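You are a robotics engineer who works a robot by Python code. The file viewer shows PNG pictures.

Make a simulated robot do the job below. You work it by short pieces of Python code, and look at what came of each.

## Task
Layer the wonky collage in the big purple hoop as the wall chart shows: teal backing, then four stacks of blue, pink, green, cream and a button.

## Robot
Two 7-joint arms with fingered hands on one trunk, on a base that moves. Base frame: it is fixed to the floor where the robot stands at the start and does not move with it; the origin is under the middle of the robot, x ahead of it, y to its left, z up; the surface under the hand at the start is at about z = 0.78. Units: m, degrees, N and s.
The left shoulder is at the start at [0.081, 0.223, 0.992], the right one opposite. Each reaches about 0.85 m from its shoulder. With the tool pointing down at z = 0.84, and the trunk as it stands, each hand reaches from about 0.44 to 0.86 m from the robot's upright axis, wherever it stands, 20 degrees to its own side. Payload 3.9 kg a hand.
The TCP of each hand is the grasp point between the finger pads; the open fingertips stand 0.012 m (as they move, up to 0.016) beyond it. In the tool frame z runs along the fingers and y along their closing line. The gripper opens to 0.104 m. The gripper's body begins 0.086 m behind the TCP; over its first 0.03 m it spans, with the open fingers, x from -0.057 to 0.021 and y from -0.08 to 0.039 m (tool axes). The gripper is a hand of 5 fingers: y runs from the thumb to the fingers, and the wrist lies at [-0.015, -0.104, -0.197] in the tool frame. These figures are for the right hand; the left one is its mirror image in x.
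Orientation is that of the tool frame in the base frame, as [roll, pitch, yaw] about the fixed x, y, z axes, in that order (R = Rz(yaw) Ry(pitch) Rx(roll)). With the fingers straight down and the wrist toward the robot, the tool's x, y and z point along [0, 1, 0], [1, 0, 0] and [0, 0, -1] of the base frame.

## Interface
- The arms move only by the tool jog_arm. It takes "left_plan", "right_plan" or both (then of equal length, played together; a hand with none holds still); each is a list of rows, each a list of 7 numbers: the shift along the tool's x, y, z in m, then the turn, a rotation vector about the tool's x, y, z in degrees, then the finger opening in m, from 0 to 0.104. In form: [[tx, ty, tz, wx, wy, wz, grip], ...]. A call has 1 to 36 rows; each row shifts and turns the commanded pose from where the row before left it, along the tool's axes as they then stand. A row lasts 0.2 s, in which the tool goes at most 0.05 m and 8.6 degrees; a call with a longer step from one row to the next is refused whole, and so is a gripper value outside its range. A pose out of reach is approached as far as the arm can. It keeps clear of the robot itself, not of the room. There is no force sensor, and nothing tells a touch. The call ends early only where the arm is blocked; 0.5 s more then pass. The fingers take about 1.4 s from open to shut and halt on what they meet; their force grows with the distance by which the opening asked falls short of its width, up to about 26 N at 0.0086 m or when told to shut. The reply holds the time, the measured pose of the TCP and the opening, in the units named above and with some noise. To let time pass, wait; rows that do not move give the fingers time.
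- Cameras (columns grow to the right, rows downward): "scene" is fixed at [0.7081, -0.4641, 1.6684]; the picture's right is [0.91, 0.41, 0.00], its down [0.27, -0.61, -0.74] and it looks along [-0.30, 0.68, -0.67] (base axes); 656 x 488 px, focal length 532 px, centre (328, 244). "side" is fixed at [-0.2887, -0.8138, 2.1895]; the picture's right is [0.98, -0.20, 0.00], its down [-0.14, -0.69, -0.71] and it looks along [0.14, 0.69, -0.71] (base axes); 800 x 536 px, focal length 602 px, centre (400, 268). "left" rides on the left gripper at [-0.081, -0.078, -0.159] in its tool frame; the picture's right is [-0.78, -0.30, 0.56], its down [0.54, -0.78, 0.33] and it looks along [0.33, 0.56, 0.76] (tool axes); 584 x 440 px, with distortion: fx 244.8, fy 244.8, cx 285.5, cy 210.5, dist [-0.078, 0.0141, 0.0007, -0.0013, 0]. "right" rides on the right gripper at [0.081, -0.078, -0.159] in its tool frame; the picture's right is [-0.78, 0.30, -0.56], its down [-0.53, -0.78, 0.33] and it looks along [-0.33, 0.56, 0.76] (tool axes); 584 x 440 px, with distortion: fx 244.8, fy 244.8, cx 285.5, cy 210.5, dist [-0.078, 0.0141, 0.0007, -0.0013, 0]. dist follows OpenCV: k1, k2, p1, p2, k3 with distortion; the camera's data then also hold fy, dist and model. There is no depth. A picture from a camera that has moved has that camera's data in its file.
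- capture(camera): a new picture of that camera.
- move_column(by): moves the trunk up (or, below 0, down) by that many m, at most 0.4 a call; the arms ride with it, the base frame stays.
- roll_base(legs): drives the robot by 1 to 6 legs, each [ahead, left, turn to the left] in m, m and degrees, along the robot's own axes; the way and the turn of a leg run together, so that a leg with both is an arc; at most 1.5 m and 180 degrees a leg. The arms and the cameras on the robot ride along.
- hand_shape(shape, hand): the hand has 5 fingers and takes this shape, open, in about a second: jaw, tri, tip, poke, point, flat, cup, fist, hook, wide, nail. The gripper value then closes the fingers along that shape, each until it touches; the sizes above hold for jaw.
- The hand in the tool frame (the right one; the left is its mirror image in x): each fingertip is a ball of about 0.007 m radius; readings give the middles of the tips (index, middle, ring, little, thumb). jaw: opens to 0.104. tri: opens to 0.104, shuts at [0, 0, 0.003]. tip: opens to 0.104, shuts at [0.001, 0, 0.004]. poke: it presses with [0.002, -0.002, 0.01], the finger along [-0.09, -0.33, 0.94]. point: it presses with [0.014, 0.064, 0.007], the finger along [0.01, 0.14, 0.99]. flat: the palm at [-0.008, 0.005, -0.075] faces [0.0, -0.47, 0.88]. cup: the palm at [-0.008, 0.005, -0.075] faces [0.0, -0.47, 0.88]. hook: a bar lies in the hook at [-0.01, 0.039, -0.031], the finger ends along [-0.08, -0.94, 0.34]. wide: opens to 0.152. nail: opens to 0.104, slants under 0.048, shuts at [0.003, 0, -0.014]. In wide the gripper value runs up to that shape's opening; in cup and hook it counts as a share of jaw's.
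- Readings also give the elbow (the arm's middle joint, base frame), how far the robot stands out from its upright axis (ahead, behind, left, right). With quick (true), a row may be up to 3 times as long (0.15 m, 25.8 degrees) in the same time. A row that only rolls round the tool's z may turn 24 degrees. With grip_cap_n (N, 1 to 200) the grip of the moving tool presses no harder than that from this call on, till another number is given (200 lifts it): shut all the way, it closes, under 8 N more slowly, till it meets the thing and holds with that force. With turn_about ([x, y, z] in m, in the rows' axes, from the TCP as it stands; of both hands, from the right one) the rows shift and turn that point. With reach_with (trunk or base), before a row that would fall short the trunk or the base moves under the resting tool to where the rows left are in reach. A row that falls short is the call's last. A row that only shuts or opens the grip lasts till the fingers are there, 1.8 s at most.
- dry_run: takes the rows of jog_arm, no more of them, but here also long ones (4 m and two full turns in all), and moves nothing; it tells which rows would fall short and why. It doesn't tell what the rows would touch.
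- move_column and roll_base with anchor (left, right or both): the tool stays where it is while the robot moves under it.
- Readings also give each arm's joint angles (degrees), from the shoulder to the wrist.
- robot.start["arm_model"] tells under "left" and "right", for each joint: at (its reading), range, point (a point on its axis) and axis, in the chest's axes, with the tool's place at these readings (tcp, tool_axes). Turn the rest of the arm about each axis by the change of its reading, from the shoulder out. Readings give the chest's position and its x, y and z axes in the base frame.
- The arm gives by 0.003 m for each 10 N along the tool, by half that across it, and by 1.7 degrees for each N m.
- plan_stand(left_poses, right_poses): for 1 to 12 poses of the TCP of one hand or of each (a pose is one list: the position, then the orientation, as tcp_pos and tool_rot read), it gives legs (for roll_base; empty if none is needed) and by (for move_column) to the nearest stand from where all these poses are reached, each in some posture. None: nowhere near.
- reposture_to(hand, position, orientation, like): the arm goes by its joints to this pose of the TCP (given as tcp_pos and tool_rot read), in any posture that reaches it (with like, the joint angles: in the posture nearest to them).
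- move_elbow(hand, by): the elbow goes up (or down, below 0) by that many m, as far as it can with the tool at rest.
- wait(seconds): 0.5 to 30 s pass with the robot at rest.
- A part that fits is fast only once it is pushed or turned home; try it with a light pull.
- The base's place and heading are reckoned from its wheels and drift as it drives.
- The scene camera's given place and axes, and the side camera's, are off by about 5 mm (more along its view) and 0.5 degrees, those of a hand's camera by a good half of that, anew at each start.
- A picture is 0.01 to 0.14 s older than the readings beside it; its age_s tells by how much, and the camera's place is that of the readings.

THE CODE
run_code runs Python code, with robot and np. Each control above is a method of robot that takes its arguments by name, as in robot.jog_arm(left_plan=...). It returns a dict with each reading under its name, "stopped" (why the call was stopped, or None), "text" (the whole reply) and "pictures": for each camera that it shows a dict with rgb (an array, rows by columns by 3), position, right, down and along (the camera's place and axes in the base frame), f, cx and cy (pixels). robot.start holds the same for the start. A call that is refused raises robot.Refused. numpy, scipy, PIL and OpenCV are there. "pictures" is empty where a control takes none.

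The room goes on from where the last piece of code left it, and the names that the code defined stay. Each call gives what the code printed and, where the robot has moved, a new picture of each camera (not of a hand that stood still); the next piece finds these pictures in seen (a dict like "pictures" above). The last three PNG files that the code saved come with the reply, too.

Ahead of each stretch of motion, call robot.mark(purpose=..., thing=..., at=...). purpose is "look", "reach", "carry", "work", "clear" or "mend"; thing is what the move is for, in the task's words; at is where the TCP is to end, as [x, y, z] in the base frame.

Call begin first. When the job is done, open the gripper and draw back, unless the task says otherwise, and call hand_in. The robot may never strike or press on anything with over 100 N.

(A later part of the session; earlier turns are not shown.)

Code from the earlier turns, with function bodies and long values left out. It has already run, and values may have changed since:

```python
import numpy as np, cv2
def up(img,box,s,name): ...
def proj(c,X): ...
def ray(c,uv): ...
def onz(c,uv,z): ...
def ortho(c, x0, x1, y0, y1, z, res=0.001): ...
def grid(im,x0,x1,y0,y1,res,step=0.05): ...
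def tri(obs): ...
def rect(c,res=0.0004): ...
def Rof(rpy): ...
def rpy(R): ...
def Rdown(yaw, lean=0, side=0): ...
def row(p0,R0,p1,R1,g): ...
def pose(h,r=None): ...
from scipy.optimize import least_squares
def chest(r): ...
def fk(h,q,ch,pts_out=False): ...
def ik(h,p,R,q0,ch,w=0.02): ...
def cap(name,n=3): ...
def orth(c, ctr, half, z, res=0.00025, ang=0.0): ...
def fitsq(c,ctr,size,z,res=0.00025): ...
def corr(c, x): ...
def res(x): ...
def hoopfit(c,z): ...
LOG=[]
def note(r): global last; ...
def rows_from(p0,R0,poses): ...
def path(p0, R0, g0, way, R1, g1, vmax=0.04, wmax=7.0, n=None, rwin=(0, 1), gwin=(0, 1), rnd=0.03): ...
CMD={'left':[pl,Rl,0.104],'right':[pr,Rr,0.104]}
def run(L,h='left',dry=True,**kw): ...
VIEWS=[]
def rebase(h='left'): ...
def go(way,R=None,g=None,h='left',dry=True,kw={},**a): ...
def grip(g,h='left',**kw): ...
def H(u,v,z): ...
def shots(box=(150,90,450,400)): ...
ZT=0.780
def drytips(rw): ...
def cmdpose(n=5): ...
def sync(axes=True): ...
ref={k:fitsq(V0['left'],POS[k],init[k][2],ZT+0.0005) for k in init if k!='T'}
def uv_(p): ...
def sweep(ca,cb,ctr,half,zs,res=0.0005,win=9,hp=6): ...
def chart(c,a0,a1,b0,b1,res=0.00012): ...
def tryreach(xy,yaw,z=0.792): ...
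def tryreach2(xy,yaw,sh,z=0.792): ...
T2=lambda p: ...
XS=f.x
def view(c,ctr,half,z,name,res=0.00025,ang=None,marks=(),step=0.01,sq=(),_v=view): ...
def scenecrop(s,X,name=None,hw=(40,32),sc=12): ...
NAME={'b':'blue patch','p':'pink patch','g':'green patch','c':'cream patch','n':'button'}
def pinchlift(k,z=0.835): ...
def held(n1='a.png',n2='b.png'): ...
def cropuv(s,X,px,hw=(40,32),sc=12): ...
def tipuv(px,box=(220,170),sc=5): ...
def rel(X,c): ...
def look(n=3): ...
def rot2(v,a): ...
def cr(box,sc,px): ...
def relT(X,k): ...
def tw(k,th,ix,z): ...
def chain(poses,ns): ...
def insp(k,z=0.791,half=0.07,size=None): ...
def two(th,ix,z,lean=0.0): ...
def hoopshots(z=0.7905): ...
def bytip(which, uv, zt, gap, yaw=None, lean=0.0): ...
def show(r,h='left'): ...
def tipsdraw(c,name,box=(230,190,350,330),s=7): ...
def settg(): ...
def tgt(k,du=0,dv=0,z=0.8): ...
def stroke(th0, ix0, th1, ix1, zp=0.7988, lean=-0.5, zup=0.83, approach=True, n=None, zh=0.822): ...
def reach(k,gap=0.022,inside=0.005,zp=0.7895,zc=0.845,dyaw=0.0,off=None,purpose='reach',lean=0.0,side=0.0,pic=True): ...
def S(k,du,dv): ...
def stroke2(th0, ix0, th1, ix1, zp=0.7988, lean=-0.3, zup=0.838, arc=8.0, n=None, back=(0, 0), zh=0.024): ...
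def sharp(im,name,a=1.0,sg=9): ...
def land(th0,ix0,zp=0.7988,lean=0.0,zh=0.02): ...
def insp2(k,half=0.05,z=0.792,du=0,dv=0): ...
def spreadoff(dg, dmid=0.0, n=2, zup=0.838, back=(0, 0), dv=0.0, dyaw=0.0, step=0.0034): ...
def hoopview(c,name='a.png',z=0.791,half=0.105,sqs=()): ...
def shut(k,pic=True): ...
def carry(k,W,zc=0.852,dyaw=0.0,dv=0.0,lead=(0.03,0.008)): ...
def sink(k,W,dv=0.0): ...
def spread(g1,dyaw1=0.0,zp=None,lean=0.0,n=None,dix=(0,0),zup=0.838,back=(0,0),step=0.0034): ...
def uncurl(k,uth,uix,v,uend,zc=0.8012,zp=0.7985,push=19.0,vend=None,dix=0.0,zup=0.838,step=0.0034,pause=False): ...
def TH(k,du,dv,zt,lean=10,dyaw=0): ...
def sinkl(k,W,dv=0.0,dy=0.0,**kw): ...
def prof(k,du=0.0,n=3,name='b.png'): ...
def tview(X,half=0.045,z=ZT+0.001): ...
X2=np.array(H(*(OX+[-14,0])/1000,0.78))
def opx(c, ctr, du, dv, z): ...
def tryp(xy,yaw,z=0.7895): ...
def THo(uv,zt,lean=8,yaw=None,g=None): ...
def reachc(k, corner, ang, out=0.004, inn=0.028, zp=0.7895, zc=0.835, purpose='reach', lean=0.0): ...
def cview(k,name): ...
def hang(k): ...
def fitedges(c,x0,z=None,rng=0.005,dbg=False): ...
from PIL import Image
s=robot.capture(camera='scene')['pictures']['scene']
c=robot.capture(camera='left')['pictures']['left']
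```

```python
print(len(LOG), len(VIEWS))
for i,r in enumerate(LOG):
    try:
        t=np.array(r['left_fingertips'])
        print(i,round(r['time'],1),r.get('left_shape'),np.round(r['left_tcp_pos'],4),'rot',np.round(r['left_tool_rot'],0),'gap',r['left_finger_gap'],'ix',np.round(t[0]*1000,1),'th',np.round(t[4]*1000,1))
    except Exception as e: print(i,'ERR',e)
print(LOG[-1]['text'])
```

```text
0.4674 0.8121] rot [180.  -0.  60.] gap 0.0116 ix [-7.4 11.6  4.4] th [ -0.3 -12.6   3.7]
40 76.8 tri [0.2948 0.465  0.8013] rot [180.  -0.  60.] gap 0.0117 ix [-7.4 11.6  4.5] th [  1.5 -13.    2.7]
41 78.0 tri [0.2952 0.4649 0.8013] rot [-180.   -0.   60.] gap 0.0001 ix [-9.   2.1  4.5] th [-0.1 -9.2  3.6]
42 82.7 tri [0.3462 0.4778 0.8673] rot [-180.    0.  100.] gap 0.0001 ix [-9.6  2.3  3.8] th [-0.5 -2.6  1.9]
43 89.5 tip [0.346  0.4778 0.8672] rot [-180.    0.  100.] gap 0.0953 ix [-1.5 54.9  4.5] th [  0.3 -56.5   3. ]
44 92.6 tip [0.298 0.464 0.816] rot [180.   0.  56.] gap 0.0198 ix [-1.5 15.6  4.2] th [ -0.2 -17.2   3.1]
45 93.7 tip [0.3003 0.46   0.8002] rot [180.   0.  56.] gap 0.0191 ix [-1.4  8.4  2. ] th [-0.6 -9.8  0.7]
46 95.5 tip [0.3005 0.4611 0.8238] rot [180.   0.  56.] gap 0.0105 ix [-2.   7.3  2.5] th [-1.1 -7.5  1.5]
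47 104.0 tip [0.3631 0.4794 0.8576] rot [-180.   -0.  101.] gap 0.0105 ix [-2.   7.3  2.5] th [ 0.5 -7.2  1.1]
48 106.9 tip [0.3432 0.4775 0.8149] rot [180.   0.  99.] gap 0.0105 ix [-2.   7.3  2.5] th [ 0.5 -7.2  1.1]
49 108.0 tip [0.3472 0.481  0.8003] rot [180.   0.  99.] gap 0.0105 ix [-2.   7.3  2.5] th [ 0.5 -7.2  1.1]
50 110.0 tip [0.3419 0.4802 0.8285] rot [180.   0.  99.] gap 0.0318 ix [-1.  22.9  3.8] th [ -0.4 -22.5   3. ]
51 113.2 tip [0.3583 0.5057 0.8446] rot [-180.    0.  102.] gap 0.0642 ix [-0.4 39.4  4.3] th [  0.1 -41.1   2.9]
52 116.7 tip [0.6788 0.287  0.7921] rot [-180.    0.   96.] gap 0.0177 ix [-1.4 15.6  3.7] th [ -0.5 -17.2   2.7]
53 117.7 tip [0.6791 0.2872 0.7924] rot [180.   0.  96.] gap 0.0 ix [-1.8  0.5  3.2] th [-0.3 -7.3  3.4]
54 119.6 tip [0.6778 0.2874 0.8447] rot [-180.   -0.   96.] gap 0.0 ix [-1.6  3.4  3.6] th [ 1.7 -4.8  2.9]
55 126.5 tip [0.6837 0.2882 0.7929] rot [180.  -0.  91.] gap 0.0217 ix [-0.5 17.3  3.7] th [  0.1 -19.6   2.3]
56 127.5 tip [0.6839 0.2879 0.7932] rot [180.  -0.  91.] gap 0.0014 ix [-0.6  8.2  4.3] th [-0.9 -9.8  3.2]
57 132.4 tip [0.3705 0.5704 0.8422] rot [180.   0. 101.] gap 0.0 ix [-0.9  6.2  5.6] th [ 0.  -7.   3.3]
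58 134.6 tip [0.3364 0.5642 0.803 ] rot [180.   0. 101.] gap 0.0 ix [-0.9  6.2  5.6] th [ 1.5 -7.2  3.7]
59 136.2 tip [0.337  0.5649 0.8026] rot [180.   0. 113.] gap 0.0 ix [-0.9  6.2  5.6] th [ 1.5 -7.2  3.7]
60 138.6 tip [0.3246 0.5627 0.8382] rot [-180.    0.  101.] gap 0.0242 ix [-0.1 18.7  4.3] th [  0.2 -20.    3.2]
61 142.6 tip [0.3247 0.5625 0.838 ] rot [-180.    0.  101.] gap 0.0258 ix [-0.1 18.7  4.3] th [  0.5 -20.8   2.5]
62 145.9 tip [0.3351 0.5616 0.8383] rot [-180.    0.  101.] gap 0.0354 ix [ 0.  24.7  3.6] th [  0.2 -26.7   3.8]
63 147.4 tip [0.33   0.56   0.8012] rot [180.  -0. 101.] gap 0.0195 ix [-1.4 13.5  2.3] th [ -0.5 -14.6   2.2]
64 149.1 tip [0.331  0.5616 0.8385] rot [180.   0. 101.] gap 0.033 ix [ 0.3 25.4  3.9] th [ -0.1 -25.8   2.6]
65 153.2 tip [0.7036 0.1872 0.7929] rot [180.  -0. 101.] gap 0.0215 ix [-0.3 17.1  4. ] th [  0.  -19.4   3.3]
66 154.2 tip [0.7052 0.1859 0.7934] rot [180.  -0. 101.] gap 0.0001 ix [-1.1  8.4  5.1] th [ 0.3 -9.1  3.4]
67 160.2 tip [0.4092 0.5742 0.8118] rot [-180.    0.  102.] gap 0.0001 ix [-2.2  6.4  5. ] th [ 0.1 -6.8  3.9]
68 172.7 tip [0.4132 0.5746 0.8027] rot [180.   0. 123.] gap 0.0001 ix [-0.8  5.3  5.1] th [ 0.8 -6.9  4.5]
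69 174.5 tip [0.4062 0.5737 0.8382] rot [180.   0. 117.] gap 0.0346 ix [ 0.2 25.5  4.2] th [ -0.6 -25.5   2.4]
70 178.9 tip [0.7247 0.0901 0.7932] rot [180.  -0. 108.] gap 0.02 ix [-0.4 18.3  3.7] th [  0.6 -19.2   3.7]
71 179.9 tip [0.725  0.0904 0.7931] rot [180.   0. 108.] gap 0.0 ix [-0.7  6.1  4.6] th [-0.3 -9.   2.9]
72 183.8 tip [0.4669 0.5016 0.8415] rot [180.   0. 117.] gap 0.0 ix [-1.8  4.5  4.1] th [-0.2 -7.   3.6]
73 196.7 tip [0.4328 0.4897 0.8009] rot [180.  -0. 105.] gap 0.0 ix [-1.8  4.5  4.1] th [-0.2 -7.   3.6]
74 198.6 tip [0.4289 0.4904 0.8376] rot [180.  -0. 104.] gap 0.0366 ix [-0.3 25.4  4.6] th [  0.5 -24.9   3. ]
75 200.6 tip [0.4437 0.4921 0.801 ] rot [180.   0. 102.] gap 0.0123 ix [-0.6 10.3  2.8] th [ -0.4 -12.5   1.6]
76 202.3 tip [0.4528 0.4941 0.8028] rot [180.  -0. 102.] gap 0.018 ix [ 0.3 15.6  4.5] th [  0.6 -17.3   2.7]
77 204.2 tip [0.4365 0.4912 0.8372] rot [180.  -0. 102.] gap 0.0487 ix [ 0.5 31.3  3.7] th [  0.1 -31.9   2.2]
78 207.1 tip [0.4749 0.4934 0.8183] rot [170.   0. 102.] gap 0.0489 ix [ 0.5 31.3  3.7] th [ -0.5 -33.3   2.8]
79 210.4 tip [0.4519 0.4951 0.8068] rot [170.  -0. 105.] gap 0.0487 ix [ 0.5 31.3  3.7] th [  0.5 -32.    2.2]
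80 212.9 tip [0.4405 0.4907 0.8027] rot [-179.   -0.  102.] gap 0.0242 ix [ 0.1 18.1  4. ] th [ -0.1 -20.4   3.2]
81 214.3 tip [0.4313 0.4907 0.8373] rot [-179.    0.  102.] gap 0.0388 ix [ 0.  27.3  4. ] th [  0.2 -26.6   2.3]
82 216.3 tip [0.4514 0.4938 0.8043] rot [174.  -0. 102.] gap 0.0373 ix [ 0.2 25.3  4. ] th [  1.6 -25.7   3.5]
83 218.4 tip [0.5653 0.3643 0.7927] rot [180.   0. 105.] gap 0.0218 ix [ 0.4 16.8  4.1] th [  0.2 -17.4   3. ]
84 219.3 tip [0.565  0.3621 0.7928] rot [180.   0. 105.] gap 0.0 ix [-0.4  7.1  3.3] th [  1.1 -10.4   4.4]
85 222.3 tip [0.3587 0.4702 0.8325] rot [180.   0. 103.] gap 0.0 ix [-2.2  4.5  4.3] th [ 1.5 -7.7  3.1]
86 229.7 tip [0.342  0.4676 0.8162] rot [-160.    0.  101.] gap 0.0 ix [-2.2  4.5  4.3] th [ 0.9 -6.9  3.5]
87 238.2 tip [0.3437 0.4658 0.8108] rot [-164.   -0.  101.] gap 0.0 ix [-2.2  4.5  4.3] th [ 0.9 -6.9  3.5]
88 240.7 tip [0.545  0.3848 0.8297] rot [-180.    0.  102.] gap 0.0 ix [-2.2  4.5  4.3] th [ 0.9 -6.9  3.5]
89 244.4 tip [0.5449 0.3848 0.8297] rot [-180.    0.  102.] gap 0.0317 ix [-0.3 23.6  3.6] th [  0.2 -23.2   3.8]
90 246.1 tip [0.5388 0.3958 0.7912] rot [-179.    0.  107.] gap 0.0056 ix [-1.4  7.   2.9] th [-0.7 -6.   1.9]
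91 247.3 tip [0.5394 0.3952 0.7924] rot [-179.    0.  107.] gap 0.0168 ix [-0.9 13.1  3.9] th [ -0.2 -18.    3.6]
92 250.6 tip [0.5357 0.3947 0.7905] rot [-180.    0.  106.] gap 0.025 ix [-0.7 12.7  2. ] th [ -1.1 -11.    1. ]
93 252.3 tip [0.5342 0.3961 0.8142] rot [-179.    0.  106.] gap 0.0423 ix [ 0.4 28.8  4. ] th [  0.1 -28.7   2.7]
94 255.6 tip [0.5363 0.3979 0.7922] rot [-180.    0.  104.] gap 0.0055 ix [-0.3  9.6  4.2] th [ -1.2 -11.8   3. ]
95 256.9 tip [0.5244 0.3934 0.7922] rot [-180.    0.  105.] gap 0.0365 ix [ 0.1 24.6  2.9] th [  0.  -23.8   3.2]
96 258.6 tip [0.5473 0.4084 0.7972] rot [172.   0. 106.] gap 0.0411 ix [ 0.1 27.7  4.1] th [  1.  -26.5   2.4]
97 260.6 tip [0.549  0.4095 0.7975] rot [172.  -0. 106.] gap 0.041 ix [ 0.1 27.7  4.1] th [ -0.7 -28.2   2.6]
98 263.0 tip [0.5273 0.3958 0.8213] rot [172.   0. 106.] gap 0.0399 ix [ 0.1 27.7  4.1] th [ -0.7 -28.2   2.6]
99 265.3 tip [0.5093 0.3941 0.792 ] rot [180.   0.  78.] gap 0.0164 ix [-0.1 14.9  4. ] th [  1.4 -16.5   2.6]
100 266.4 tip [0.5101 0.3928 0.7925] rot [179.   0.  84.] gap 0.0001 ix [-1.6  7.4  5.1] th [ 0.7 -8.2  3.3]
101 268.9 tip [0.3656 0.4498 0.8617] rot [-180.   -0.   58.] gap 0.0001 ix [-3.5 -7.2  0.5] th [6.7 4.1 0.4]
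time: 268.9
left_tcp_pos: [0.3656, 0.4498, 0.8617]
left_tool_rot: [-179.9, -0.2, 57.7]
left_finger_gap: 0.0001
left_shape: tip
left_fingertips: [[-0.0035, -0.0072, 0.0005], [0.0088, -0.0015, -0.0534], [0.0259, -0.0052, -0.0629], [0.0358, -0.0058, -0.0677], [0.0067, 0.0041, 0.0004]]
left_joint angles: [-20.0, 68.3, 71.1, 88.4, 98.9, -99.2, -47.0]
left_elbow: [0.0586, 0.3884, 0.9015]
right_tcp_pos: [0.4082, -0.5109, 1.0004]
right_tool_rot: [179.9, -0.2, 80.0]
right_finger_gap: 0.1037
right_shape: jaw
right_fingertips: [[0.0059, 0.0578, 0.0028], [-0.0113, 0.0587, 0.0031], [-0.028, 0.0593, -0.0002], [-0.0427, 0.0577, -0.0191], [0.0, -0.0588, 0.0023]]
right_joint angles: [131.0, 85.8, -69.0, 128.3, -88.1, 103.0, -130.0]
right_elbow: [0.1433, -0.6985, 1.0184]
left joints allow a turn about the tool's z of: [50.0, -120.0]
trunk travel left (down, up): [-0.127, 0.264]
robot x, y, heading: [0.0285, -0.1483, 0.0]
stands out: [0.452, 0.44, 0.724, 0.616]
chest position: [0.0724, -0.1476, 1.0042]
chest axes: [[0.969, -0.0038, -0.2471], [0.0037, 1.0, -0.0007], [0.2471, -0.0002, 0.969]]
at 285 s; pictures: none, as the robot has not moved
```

```python
for i,r in enumerate(LOG[:44]):
    try:
        t=np.array(r['left_fingertips'])*1000
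        print(i,round(r['time'],1),r.get('left_shape'),np.round(r['left_tcp_pos'],4),np.round(r['left_tool_rot'],0),r['left_finger_gap'],'ix',t[0].round(1),'mid',t[1].round(1),'ring',t[2].round(0),'th',t[4].round(1))
    except Exception as e: print(i,'ERR',e)
```

```text
0 0.9 tip [0.3487 0.424  1.0034] [-180.    0.   90.] 0.1031 ix [-0.7 57.5  3.3] mid [  9.6  -4.8 -42.5] ring [ 25.  -7. -50.] th [ -0.2 -58.9   2.3]
1 5.0 tip [0.5658 0.556  0.8373] [-180.   -0.  102.] 0.0267 ix [-0.3 20.2  4. ] mid [  9.4  -3.1 -47.4] ring [ 25.  -7. -55.] th [  0.2 -21.2   3.4]
2 6.4 tip [0.5713 0.5593 0.799 ] [-180.   -0.  102.] 0.0267 ix [-0.3 20.2  4. ] mid [  9.4  -3.1 -47.4] ring [ 25.  -7. -55.] th [  0.2 -21.2   3.4]
3 7.1 tip [0.5711 0.5592 0.7936] [-180.   -0.  102.] 0.0267 ix [-0.3 20.2  4. ] mid [  9.4  -3.1 -47.4] ring [ 25.  -7. -55.] th [  0.2 -21.2   3.4]
4 7.7 tip [0.5715 0.5597 0.7915] [-180.   -0.  102.] 0.0267 ix [-0.3 20.2  4. ] mid [  9.4  -3.1 -47.4] ring [ 25.  -7. -55.] th [  0.2 -21.2   3.4]
5 8.5 tip [0.5723 0.5594 0.7935] [180.  -0. 102.] 0.0079 ix [-1.1 13.7  5.2] mid [  9.4  -3.1 -47.4] ring [ 25.  -7. -55.] th [ -0.2 -13.2   2.9]
6 11.7 tip [0.5602 0.5584 0.8322] [-180.    0.  102.] 0.0 ix [-1.4  5.5  3.5] mid [  8.7  -1.9 -57.7] ring [ 26.  -4. -65.] th [ 0.  -7.3  4.6]
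7 13.2 tip [0.5499 0.5564 0.8858] [-180.    0.  102.] 0.0 ix [-0.8  5.5  3.8] mid [  8.7  -1.9 -57.7] ring [ 26.  -4. -65.] th [ 0.  -7.3  4.6]
8 17.5 tip [0.3671 0.5191 0.8581] [180.   0. 102.] 0.0 ix [-0.8  5.5  3.8] mid [  8.7  -1.9 -57.7] ring [ 26.  -4. -65.] th [ 0.  -7.3  4.6]
9 19.1 tip [0.3592 0.5283 0.8233] [180.   0. 102.] 0.0 ix [-0.8  5.5  3.8] mid [  8.7  -1.9 -57.7] ring [ 26.  -4. -65.] th [ 0.  -7.3  4.6]
10 20.3 tip [0.3409 0.5255 0.8128] [180.  -0. 102.] 0.0 ix [-0.8  5.5  3.8] mid [  8.7  -1.9 -57.7] ring [ 26.  -4. -65.] th [ 0.  -7.3  4.6]
11 21.7 tip [0.3412 0.5256 0.8129] [180.  -0. 102.] 0.0303 ix [ 0.1 23.   4. ] mid [  8.5  -3.  -48.2] ring [ 25.  -7. -55.] th [ -0.4 -23.5   3.1]
12 23.1 tip [0.3397 0.5247 0.861 ] [180.   0. 102.] 0.0302 ix [ 0.2 22.   3.9] mid [  8.6  -4.2 -47.7] ring [ 25.  -7. -55.] th [ -0.4 -23.5   3.1]
13 25.3 tip [0.3788 0.4924 0.8075] [-180.    0.   78.] 0.0817 ix [-0.1 47.4  3.6] mid [  8.9  -2.9 -46.6] ring [ 25.  -7. -55.] th [ -0.1 -48.3   2.4]
14 26.2 tip [0.3783 0.4922 0.8015] [180.  -0.  78.] 0.0802 ix [-0.1 47.4  3.6] mid [  8.9  -2.9 -46.6] ring [ 25.  -7. -55.] th [ -0.1 -48.3   2.4]
15 27.9 tip [0.3768 0.4784 0.8009] [-180.   -0.   85.] 0.0908 ix [ 0.2 51.5  3.6] mid [  8.9  -2.9 -46.6] ring [ 25.  -7. -55.] th [ -0.1 -52.4   3.7]
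16 30.5 tip [0.3242 0.5725 0.8504] [-180.    0.  102.] 0.0268 ix [-0.8 18.1  2.6] mid [  8.4  -3.3 -47.1] ring [ 24.  -6. -56.] th [  0.3 -18.    2.3]
17 32.8 tip [0.3938 0.5635 0.8017] [180.  -0.  88.] 0.0809 ix [ 0.5 46.7  4.2] mid [  8.4  -3.3 -47.1] ring [ 25.  -8. -54.] th [ -0.3 -47.7   3.8]
18 34.9 tip [0.3806 0.5963 0.8003] [180.  -0.  99.] 0.0765 ix [-1.  46.5  2.9] mid [  8.4  -3.3 -47.1] ring [ 25.  -8. -54.] th [  0.8 -47.9   2.6]
19 36.7 tip [0.4067 0.5719 0.8646] [180.  -0. 102.] 0.0329 ix [ 0.3 22.3  4.6] mid [  8.4  -3.3 -47.1] ring [ 25.  -8. -54.] th [ -0.1 -24.4   3.1]
20 38.5 tip [0.4398 0.4216 0.8655] [180.  -0. 102.] 0.0293 ix [ 0.2 22.2  3.8] mid [  8.4  -3.3 -47.1] ring [ 25.  -8. -54.] th [  0.4 -22.7   3. ]
21 40.9 tip [0.6729 0.3854 0.7929] [180.   0. 104.] 0.0175 ix [-0.3 15.2  4.7] mid [  8.4  -3.3 -47.1] ring [ 25.  -8. -54.] th [  0.1 -16.6   2.3]
22 41.9 tip [0.6735 0.3842 0.7928] [180.   0. 104.] 0.0 ix [-0.9  6.5  5.1] mid [  8.4  -3.3 -47.1] ring [ 25.  -8. -54.] th [ 0.4 -8.3  4.2]
23 43.9 tip [0.6717 0.3846 0.8334] [180.   0. 104.] 0.0 ix [-1.3  5.7  4.1] mid [  8.8  -2.1 -58.8] ring [ 24.  -4. -66.] th [ 0.7 -6.8  4. ]
24 46.6 tip [0.3795 0.48   0.8297] [180.  -0. 101.] 0.0 ix [-1.3  5.7  4.1] mid [  8.8  -2.1 -58.8] ring [ 24.  -4. -66.] th [ 0.1 -7.4  4.3]
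25 48.3 tip [0.3465 0.4758 0.833 ] [-180.    0.  101.] 0.0 ix [-1.3  5.7  4.1] mid [  8.8  -2.1 -58.8] ring [ 24.  -4. -66.] th [ 0.1 -7.4  4.3]
26 50.0 tip [0.3468 0.4759 0.8332] [-180.    0.  101.] 0.0356 ix [-0.9 25.6  4.4] mid [  9.   -4.2 -47. ] ring [ 25.  -6. -56.] th [ -0.1 -25.1   2.1]
27 51.5 tip [0.3468 0.4759 0.8332] [-180.    0.  101.] 0.0356 ix [-0.9 25.6  4.4] mid [  9.   -4.2 -47. ] ring [ 25.  -7. -55.] th [ -0.1 -25.1   2.1]
28 53.3 tip [0.37   0.4746 0.801 ] [180.   0. 102.] 0.0363 ix [-0.3 25.9  4.4] mid [  9.   -4.2 -47. ] ring [ 25.  -7. -55.] th [  0.  -28.2   3.1]
29 55.5 tip [0.3819 0.4792 0.8013] [-180.    0.  102.] 0.0302 ix [-0.3 21.9  3.5] mid [  9.   -4.2 -47. ] ring [ 25.  -7. -56.] th [  0.  -22.    3.5]
30 57.0 tip [0.3731 0.4777 0.8015] [180.   0. 102.] 0.051 ix [ 0.9 30.2  4.4] mid [  9.   -4.2 -47. ] ring [ 25.  -7. -56.] th [  0.3 -36.    3.3]
31 59.6 tip [0.3739 0.4779 0.8005] [-180.   -0.  102.] 0.0754 ix [ 0.1 44.2  4. ] mid [  9.1  -4.1 -48.2] ring [ 25.  -7. -56.] th [  0.5 -44.3   2.9]
32 62.8 tip [0.3553 0.4752 0.7973] [-180.    0.  102.] 0.1 ix [ 0.3 60.7  0.8] mid [  8.7  -3.8 -47.2] ring [ 25.  -7. -56.] th [ -0.6 -59.8   1.1]
33 65.2 tip [0.3154 0.4657 0.8242] [168.  -0. 102.] 0.0127 ix [-0.7  7.   3. ] mid [  8.7  -3.8 -47.2] ring [ 25.  -7. -55.] th [ -1.6 -14.3   2.6]
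34 67.3 tip [0.3023 0.4635 0.8038] [168.  -0. 102.] 0.0074 ix [-1.2 10.7  4.3] mid [  8.7  -3.8 -47.2] ring [ 25.  -7. -55.] th [  0.2 -11.    1.9]
35 69.1 tip [0.2968 0.4616 0.8011] [180.  -0. 102.] 0.0095 ix [-1.1 11.1  3.8] mid [  8.7  -3.8 -47.2] ring [ 25.  -7. -55.] th [  1.  -11.9   3.9]
36 70.3 tip [0.2973 0.4612 0.7997] [180.  -0. 102.] 0.0056 ix [-2.4  3.8  1.9] mid [  9.3  -3.3 -56.3] ring [ 25.  -7. -62.] th [ 2.9 -3.9  0.7]
37 72.3 tip [0.331  0.4694 0.8621] [-180.   -0.  102.] 0.0 ix [ -4.5 -10.2  -1.2] mid [  8.5  -3.8 -52.2] ring [ 25.  -6. -61.] th [ 7.   5.1 -1.3]
38 73.3 tri [0.3309 0.4693 0.862 ] [-180.   -0.  102.] 0.0949 ix [-7.2 52.3  5.3] mid [ 9.  53.1  4. ] ring [ 25.  -6. -56.] th [  1.8 -52.7   3.2]
39 76.0 tri [0.2931 0.4674 0.8121] [180.  -0.  60.] 0.0116 ix [-7.4 11.6  4.4] mid [ 8.6 12.4  3.4] ring [ 25.  -7. -56.] th [ -0.3 -12.6   3.7]
40 76.8 tri [0.2948 0.465  0.8013] [180.  -0.  60.] 0.0117 ix [-7.4 11.6  4.5] mid [ 8.6 12.4  3.4] ring [ 25.  -7. -56.] th [  1.5 -13.    2.7]
41 78.0 tri [0.2952 0.4649 0.8013] [-180.   -0.   60.] 0.0001 ix [-9.   2.1  4.5] mid [7.6 2.1 5.7] ring [ 25.  -7. -56.] th [-0.1 -9.2  3.6]
42 82.7 tri [0.3462 0.4778 0.8673] [-180.    0.  100.] 0.0001 ix [-9.6  2.3  3.8] mid [8.6 0.9 3.6] ring [ 25.  -7. -61.] th [-0.5 -2.6  1.9]
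43 89.5 tip [0.346  0.4778 0.8672] [-180.    0.  100.] 0.0953 ix [-1.5 54.9  4.5] mid [  8.7  -4.7 -46.1] ring [ 25.  -7. -58.] th [  0.3 -56.5   3. ]
at 285 s; pictures: none, as the robot has not moved
```

```python
def reach3(k,out=0.0065,zp=0.791,zc=0.845,lean=0.7,dx=0.0007,purpose='reach',cap_=3,flip=0):
    x,y,an,sz=ref[k]; an=an+flip; xy=np.array([x+dx,y]); gap=sz+2*out-0.0145; p0=CMD['left'][0]
    a=np.radians(an); xy=xy+0.0005*np.array([np.cos(a),np.sin(a)])
    robot.mark(purpose=purpose,thing=NAME[k[0]],at=[float(xy[0]),float(xy[1]),0.792])
    way=[[*xy,zc-0.012],[*xy,zp+0.006]]
    if p0[2]<zc-0.012: way=[[p0[0],p0[1],zc]]+way
    R1=Rdown(90+an,lean)
    L=path(*CMD['left'],way,R1,gap,rwin=(0.05,0.8),gwin=(0,0.7),vmax=0.045)
    L+=[(np.array([*xy,zp+0.002]),R1,gap),(np.array([*xy,zp]),R1,gap)]
    return run(L,grip_cap_n=cap_)
def pview(k,X=None,hw=(24,19),sc=20,z=ZT+0.0005,n=3):
    c=look(n); X=ref[k] if X is None else X; hf=max(0.035,ref[k][3]*0.85)
    view(c,X,hf,z,'a.png',res=hf/400,sq=[ref[k]] if X is ref[k] else [],marks=[c['tcp']]+[c['tcp']+c['R']@c['tips'][i] for i in (0,1,4)])
    s=cap('scene',4); scenecrop(s,c['tcp']-[0,0,0.002],'b.png',hw=hw,sc=sc); return c,s
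robot.mark(purpose='reach',thing=NAME['p'],at=[0.5915,0.2716,0.792])
r=note(robot.hand_shape(shape='tri',hand='left')); CMD['left'][2]=0.104; show(r)
sync()
reach3('p2')
c,s=pview('p2')
```

```text
t 286.1 stop None tcp [0.3656 0.4497 0.8616] err [-1.5 -1.2 -0.4] rot [-179.8, -0.2, 57.7] gap 0.0952 ix [-6.3, 55.1, 4.3] mid [9.7, 54.7, 5.2] th [0.0, -55.0, 3.1]
sync: cmd-mine mm [ 0.2 -0.9  0. ] meas-cmd [-1.7 -0.3 -0.4] rpy [179.95  -0.01  57.72]
t 292.2 stop None tcp [0.5906 0.2706 0.792 ] err [-0.5 -1.   1. ] rot [179.2, -0.1, 96.0] gap 0.0492 ix [-9.6, 31.9, 4.1] mid [8.7, 32.5, 4.0] th [0.4, -32.0, 3.1]
at 292 s; pictures: scene, left, side, a.png, b.png
```

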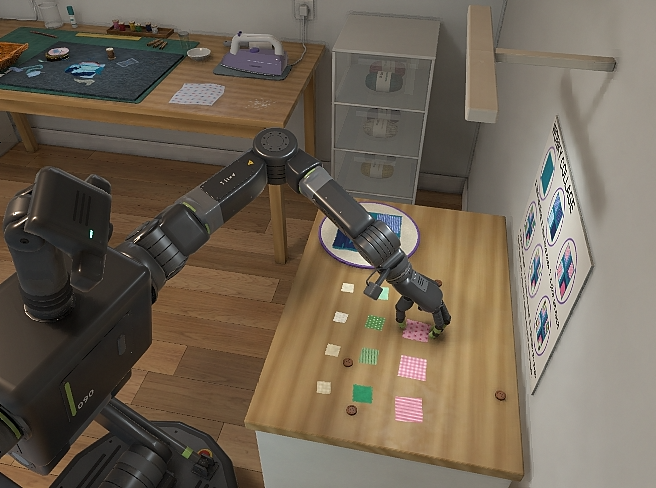

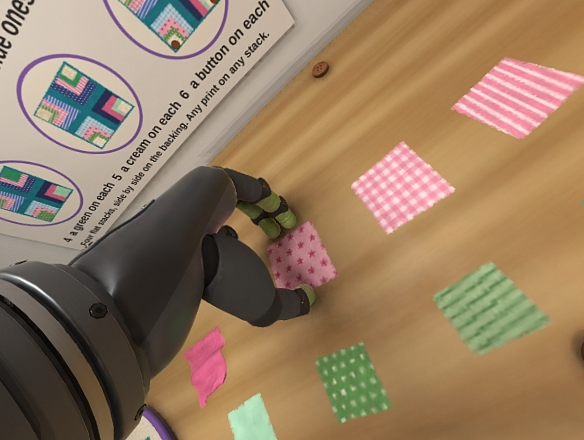

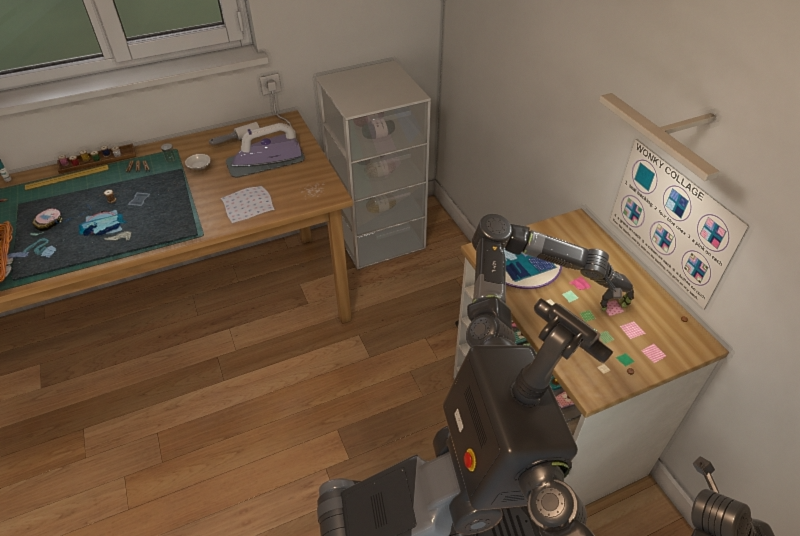

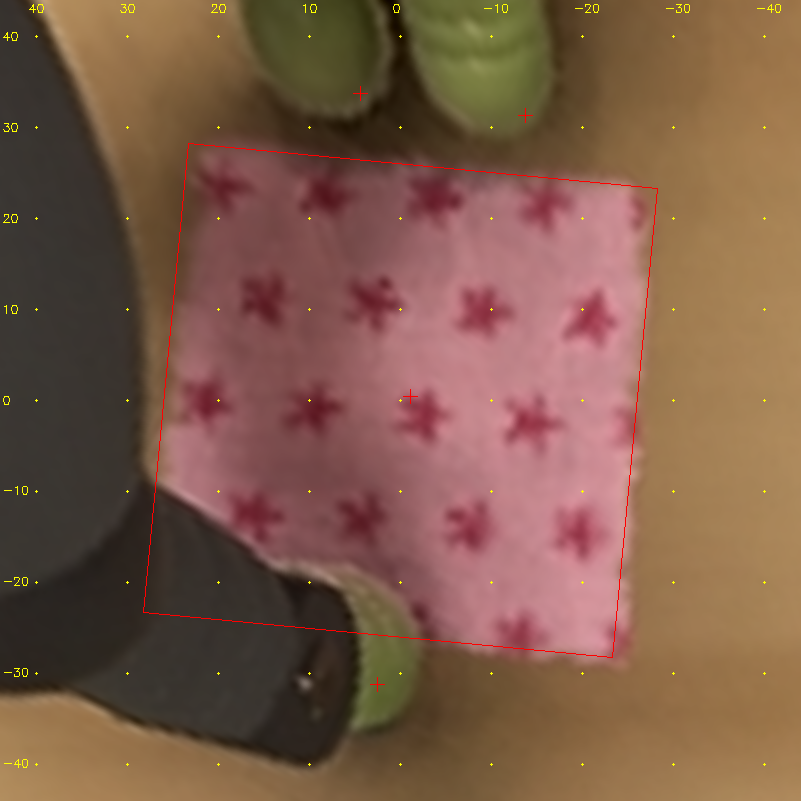

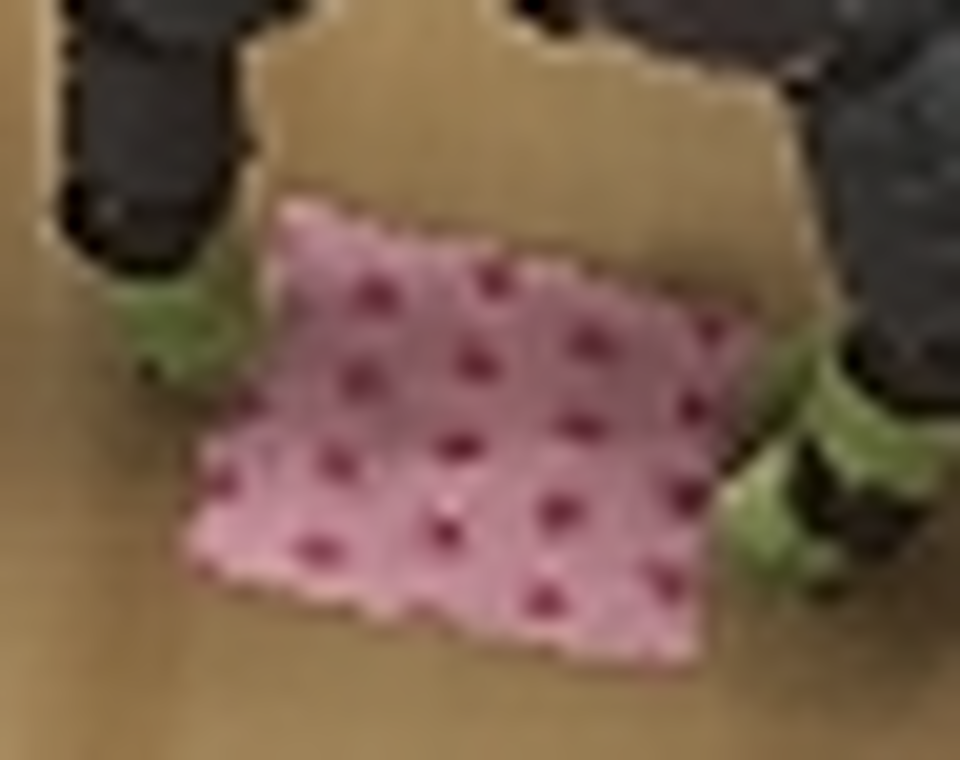

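```python
p,R,g=CMD['left']
run([(p,R,0.044),(p,R,0.038),(p+[0,0,0.0003],R,0.033)],dry=False,grip_cap_n=3)
c,s=pview('p2'); tipsdraw(c,'c.png',box=(230,170,370,330),s=6)
```

```text
t 293.9 stop None tcp [0.5908 0.2711 0.792 ] err [-0.3 -0.5  0.7] rot [179.4, 0.0, 96.1] gap 0.0345 ix [-9.1, 23.9, 3.8] mid [8.5, 24.4, 4.4] th [-0.1, -23.7, 2.8]
at 294 s; pictures: scene, left, side, a.png, b.png, c.png
```

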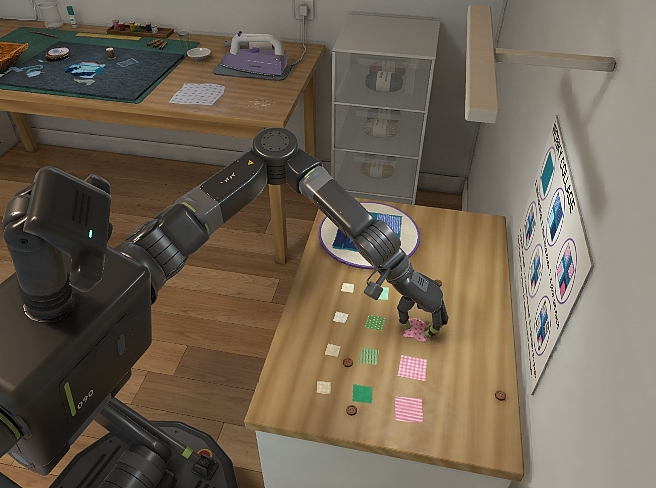

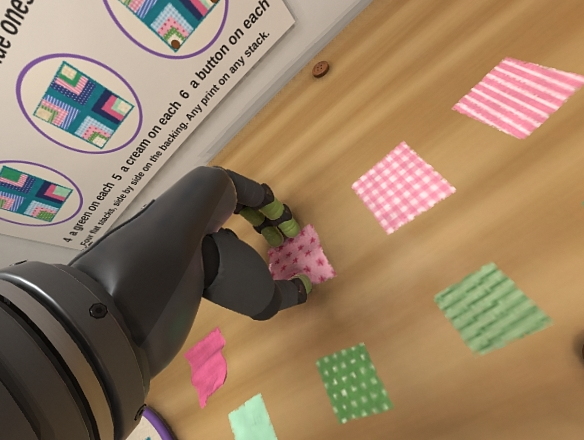

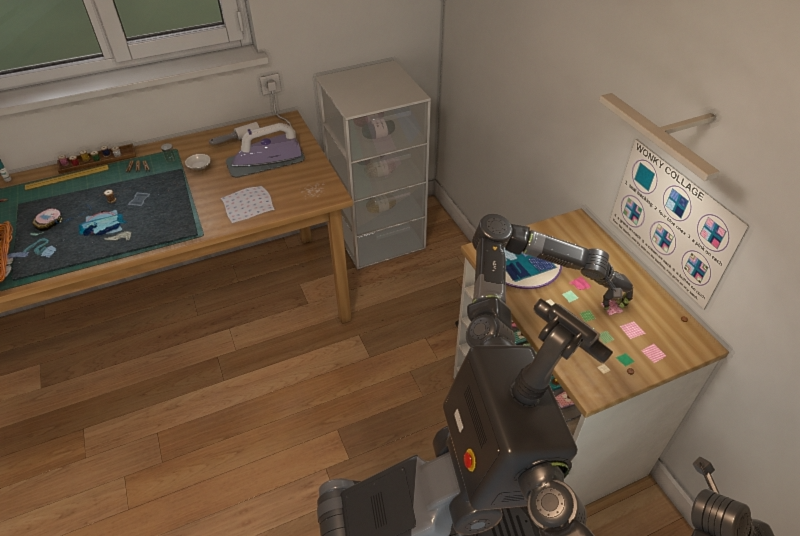

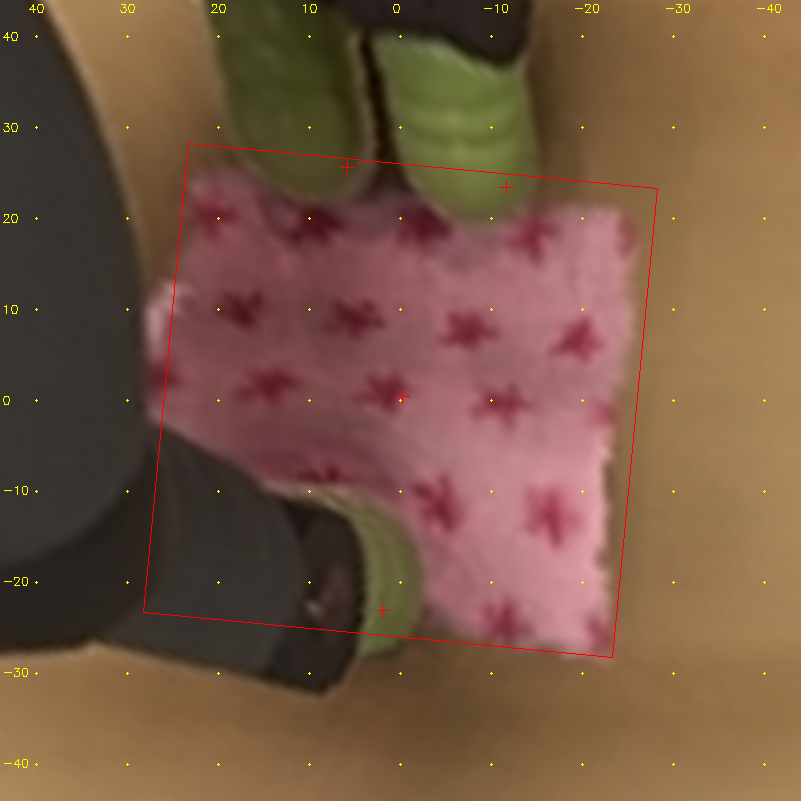

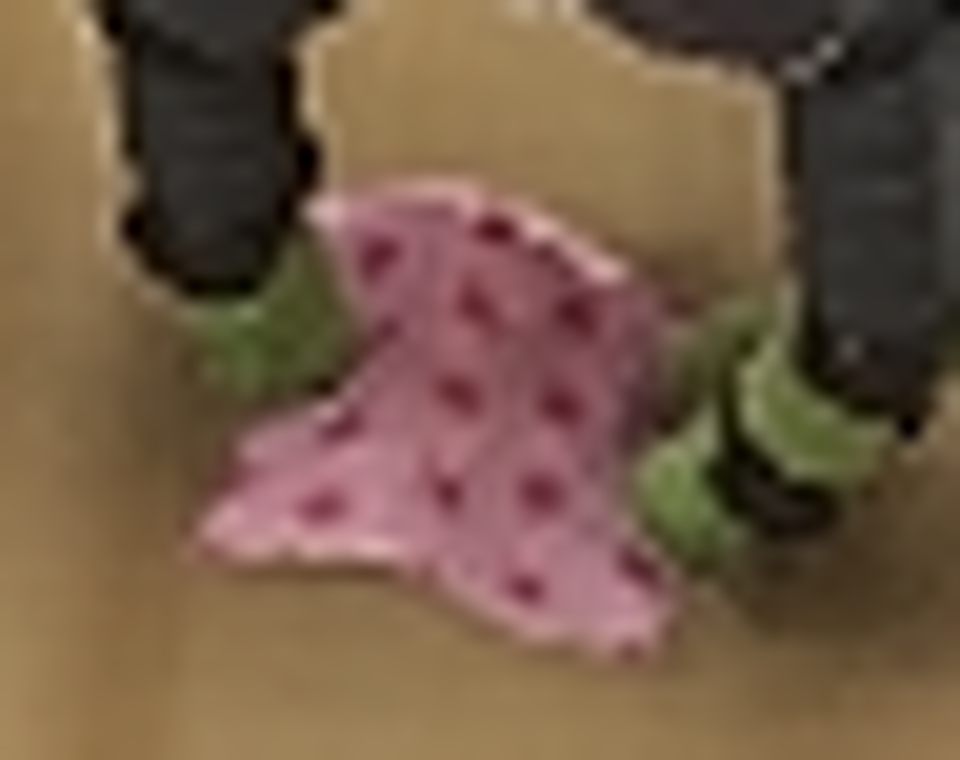

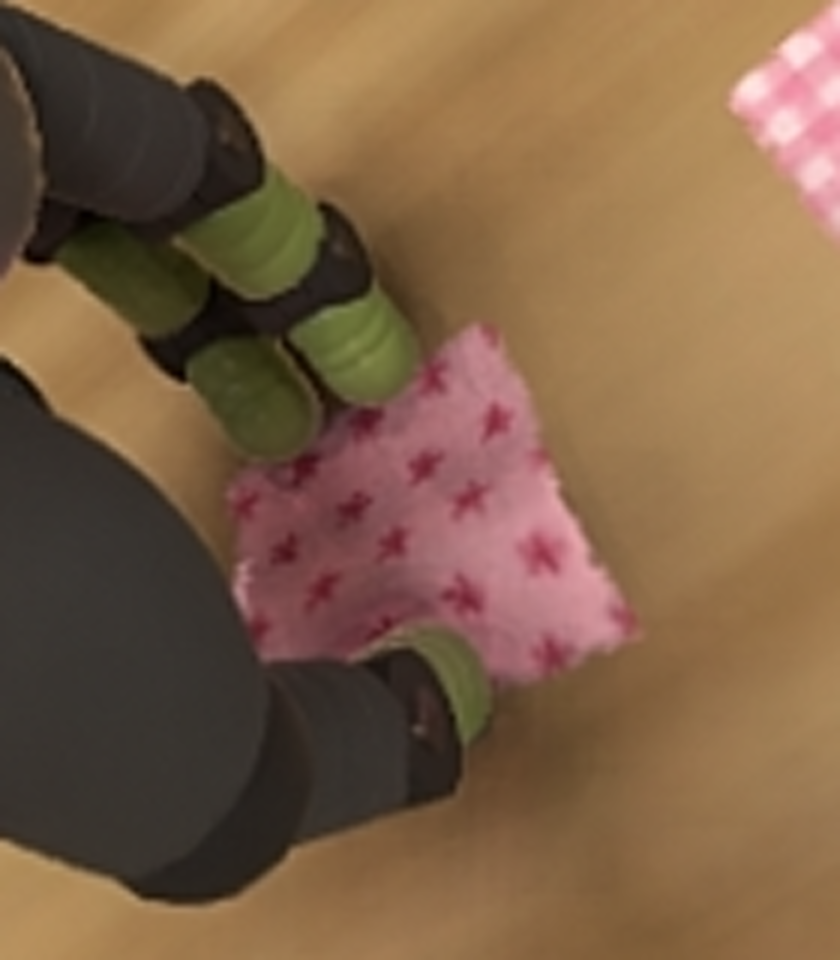

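```python
p,R,g=CMD['left']
run([(p+[0,0,0.0005],R,0.028),(p+[0,0,0.001],R,0.023)],dry=False,grip_cap_n=3)
c,s=pview('p2'); tipsdraw(c,'c.png',box=(230,170,370,330),s=6)
```

```text
t 295.3 stop None tcp [0.5904 0.2725 0.7911] err [-0.7  0.9 -1.2] rot [179.3, 0.0, 96.1] gap 0.0238 ix [-8.7, 18.8, 4.7] mid [9.0, 18.6, 3.7] th [-0.6, -17.4, 2.2]
at 295 s; pictures: scene, left, side, a.png, b.png, c.png
```

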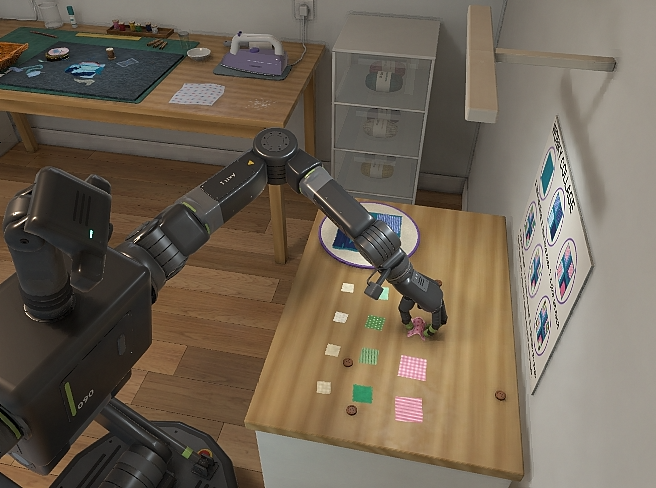

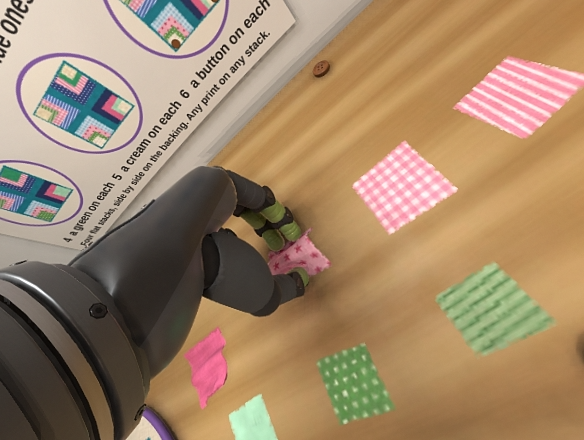

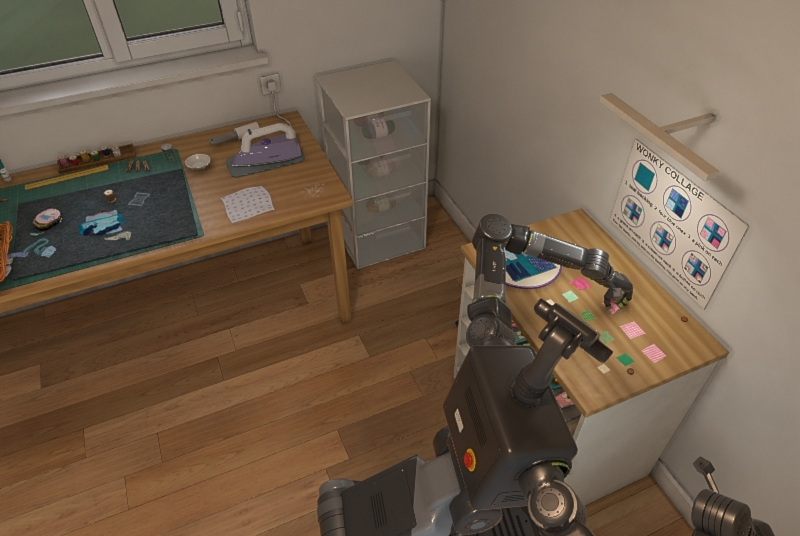

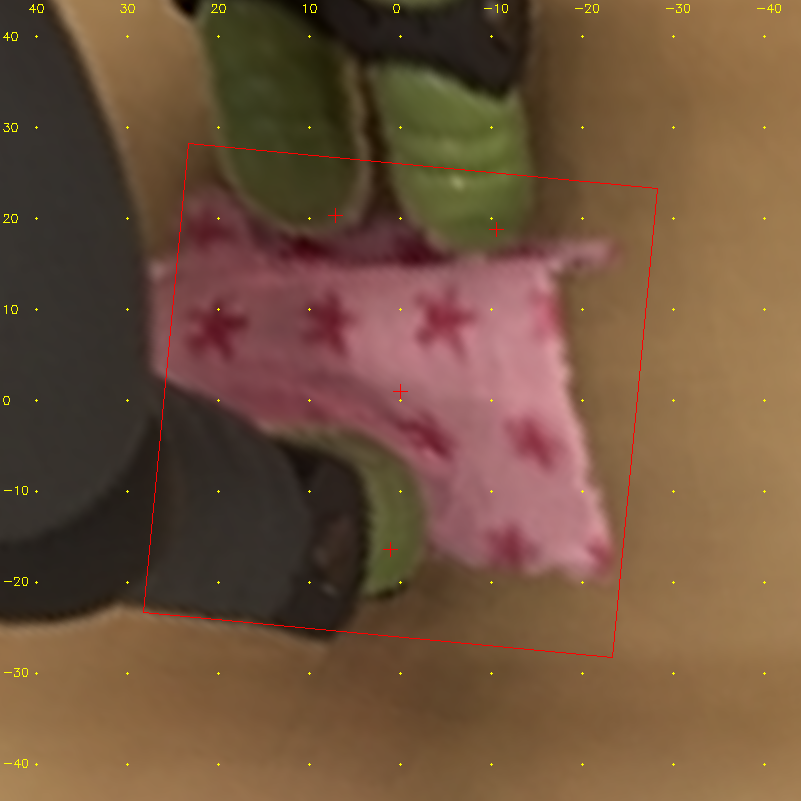

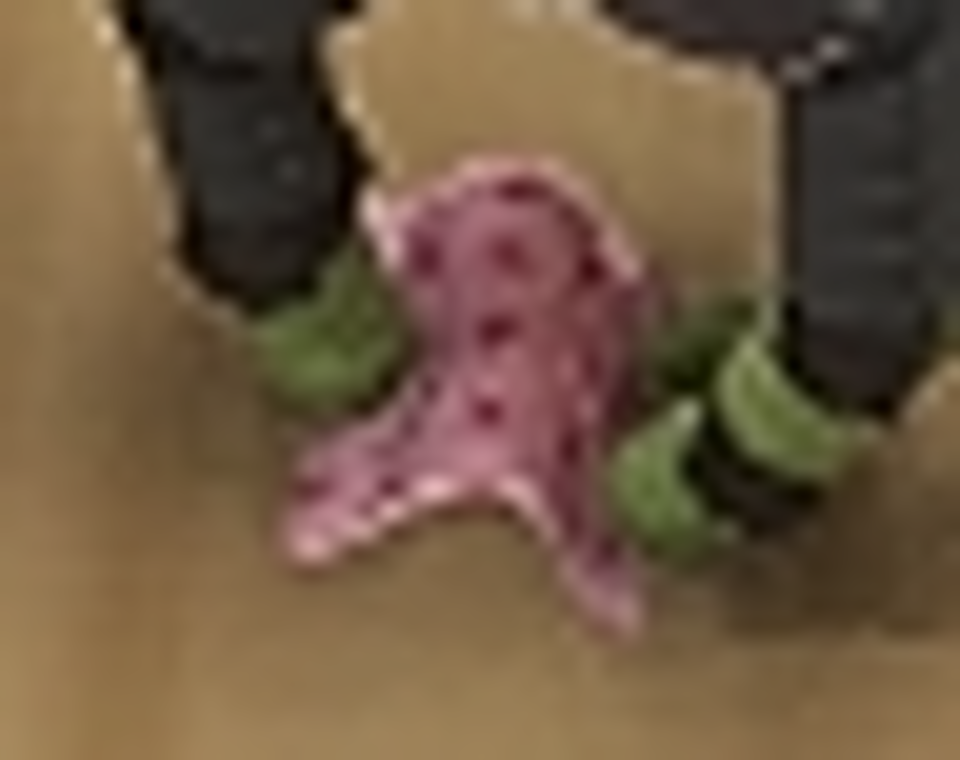

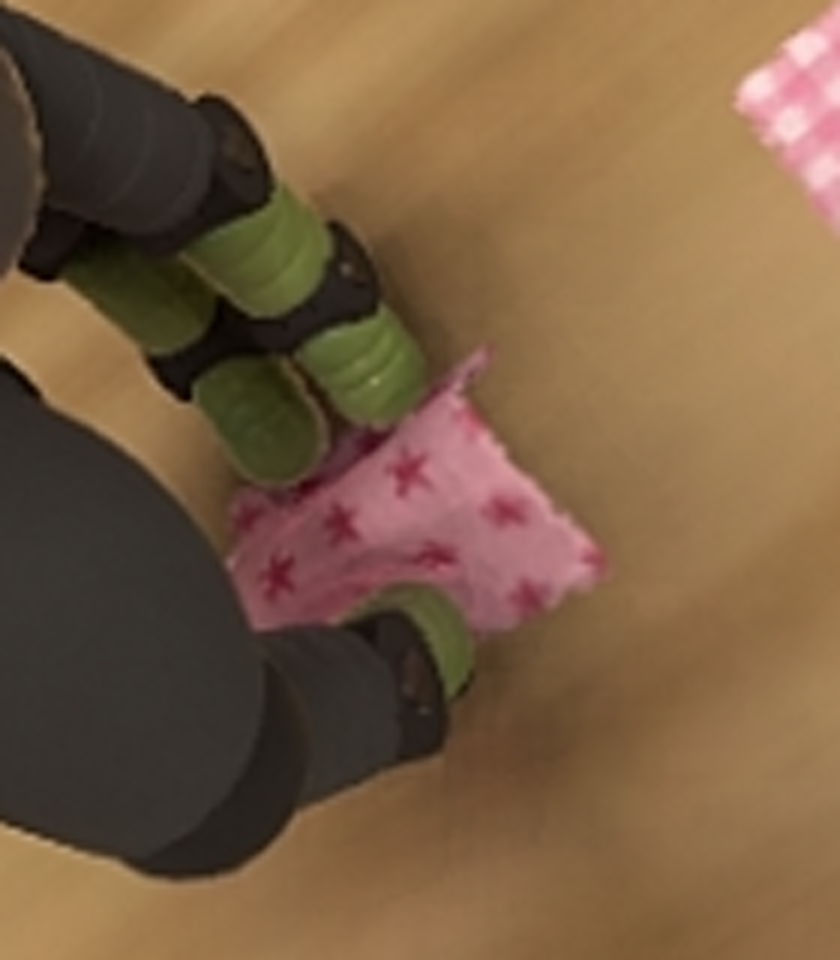

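```python
p,R,g=CMD['left']
robot.mark(purpose='carry',thing=NAME['p'],at=[float(v) for v in tgt('p1',0,0,0.805)])
run([(p+[0,0,dz],R,g) for dz in (0.003,0.008,0.016,0.024)],dry=False)
c,s=pview('p2',hw=(26,24),sc=18); tipsdraw(c,'c.png',box=(230,170,370,330),s=6)
```

```text
t 296.8 stop None tcp [0.5914 0.2713 0.8149] err [ 0.3 -0.3 -1.4] rot [179.3, 0.0, 96.1] gap 0.0238 ix [-8.6, 18.2, 3.9] mid [8.8, 18.5, 4.7] th [0.2, -19.6, 2.7]
at 297 s; pictures: scene, left, side, a.png, b.png, c.png
```

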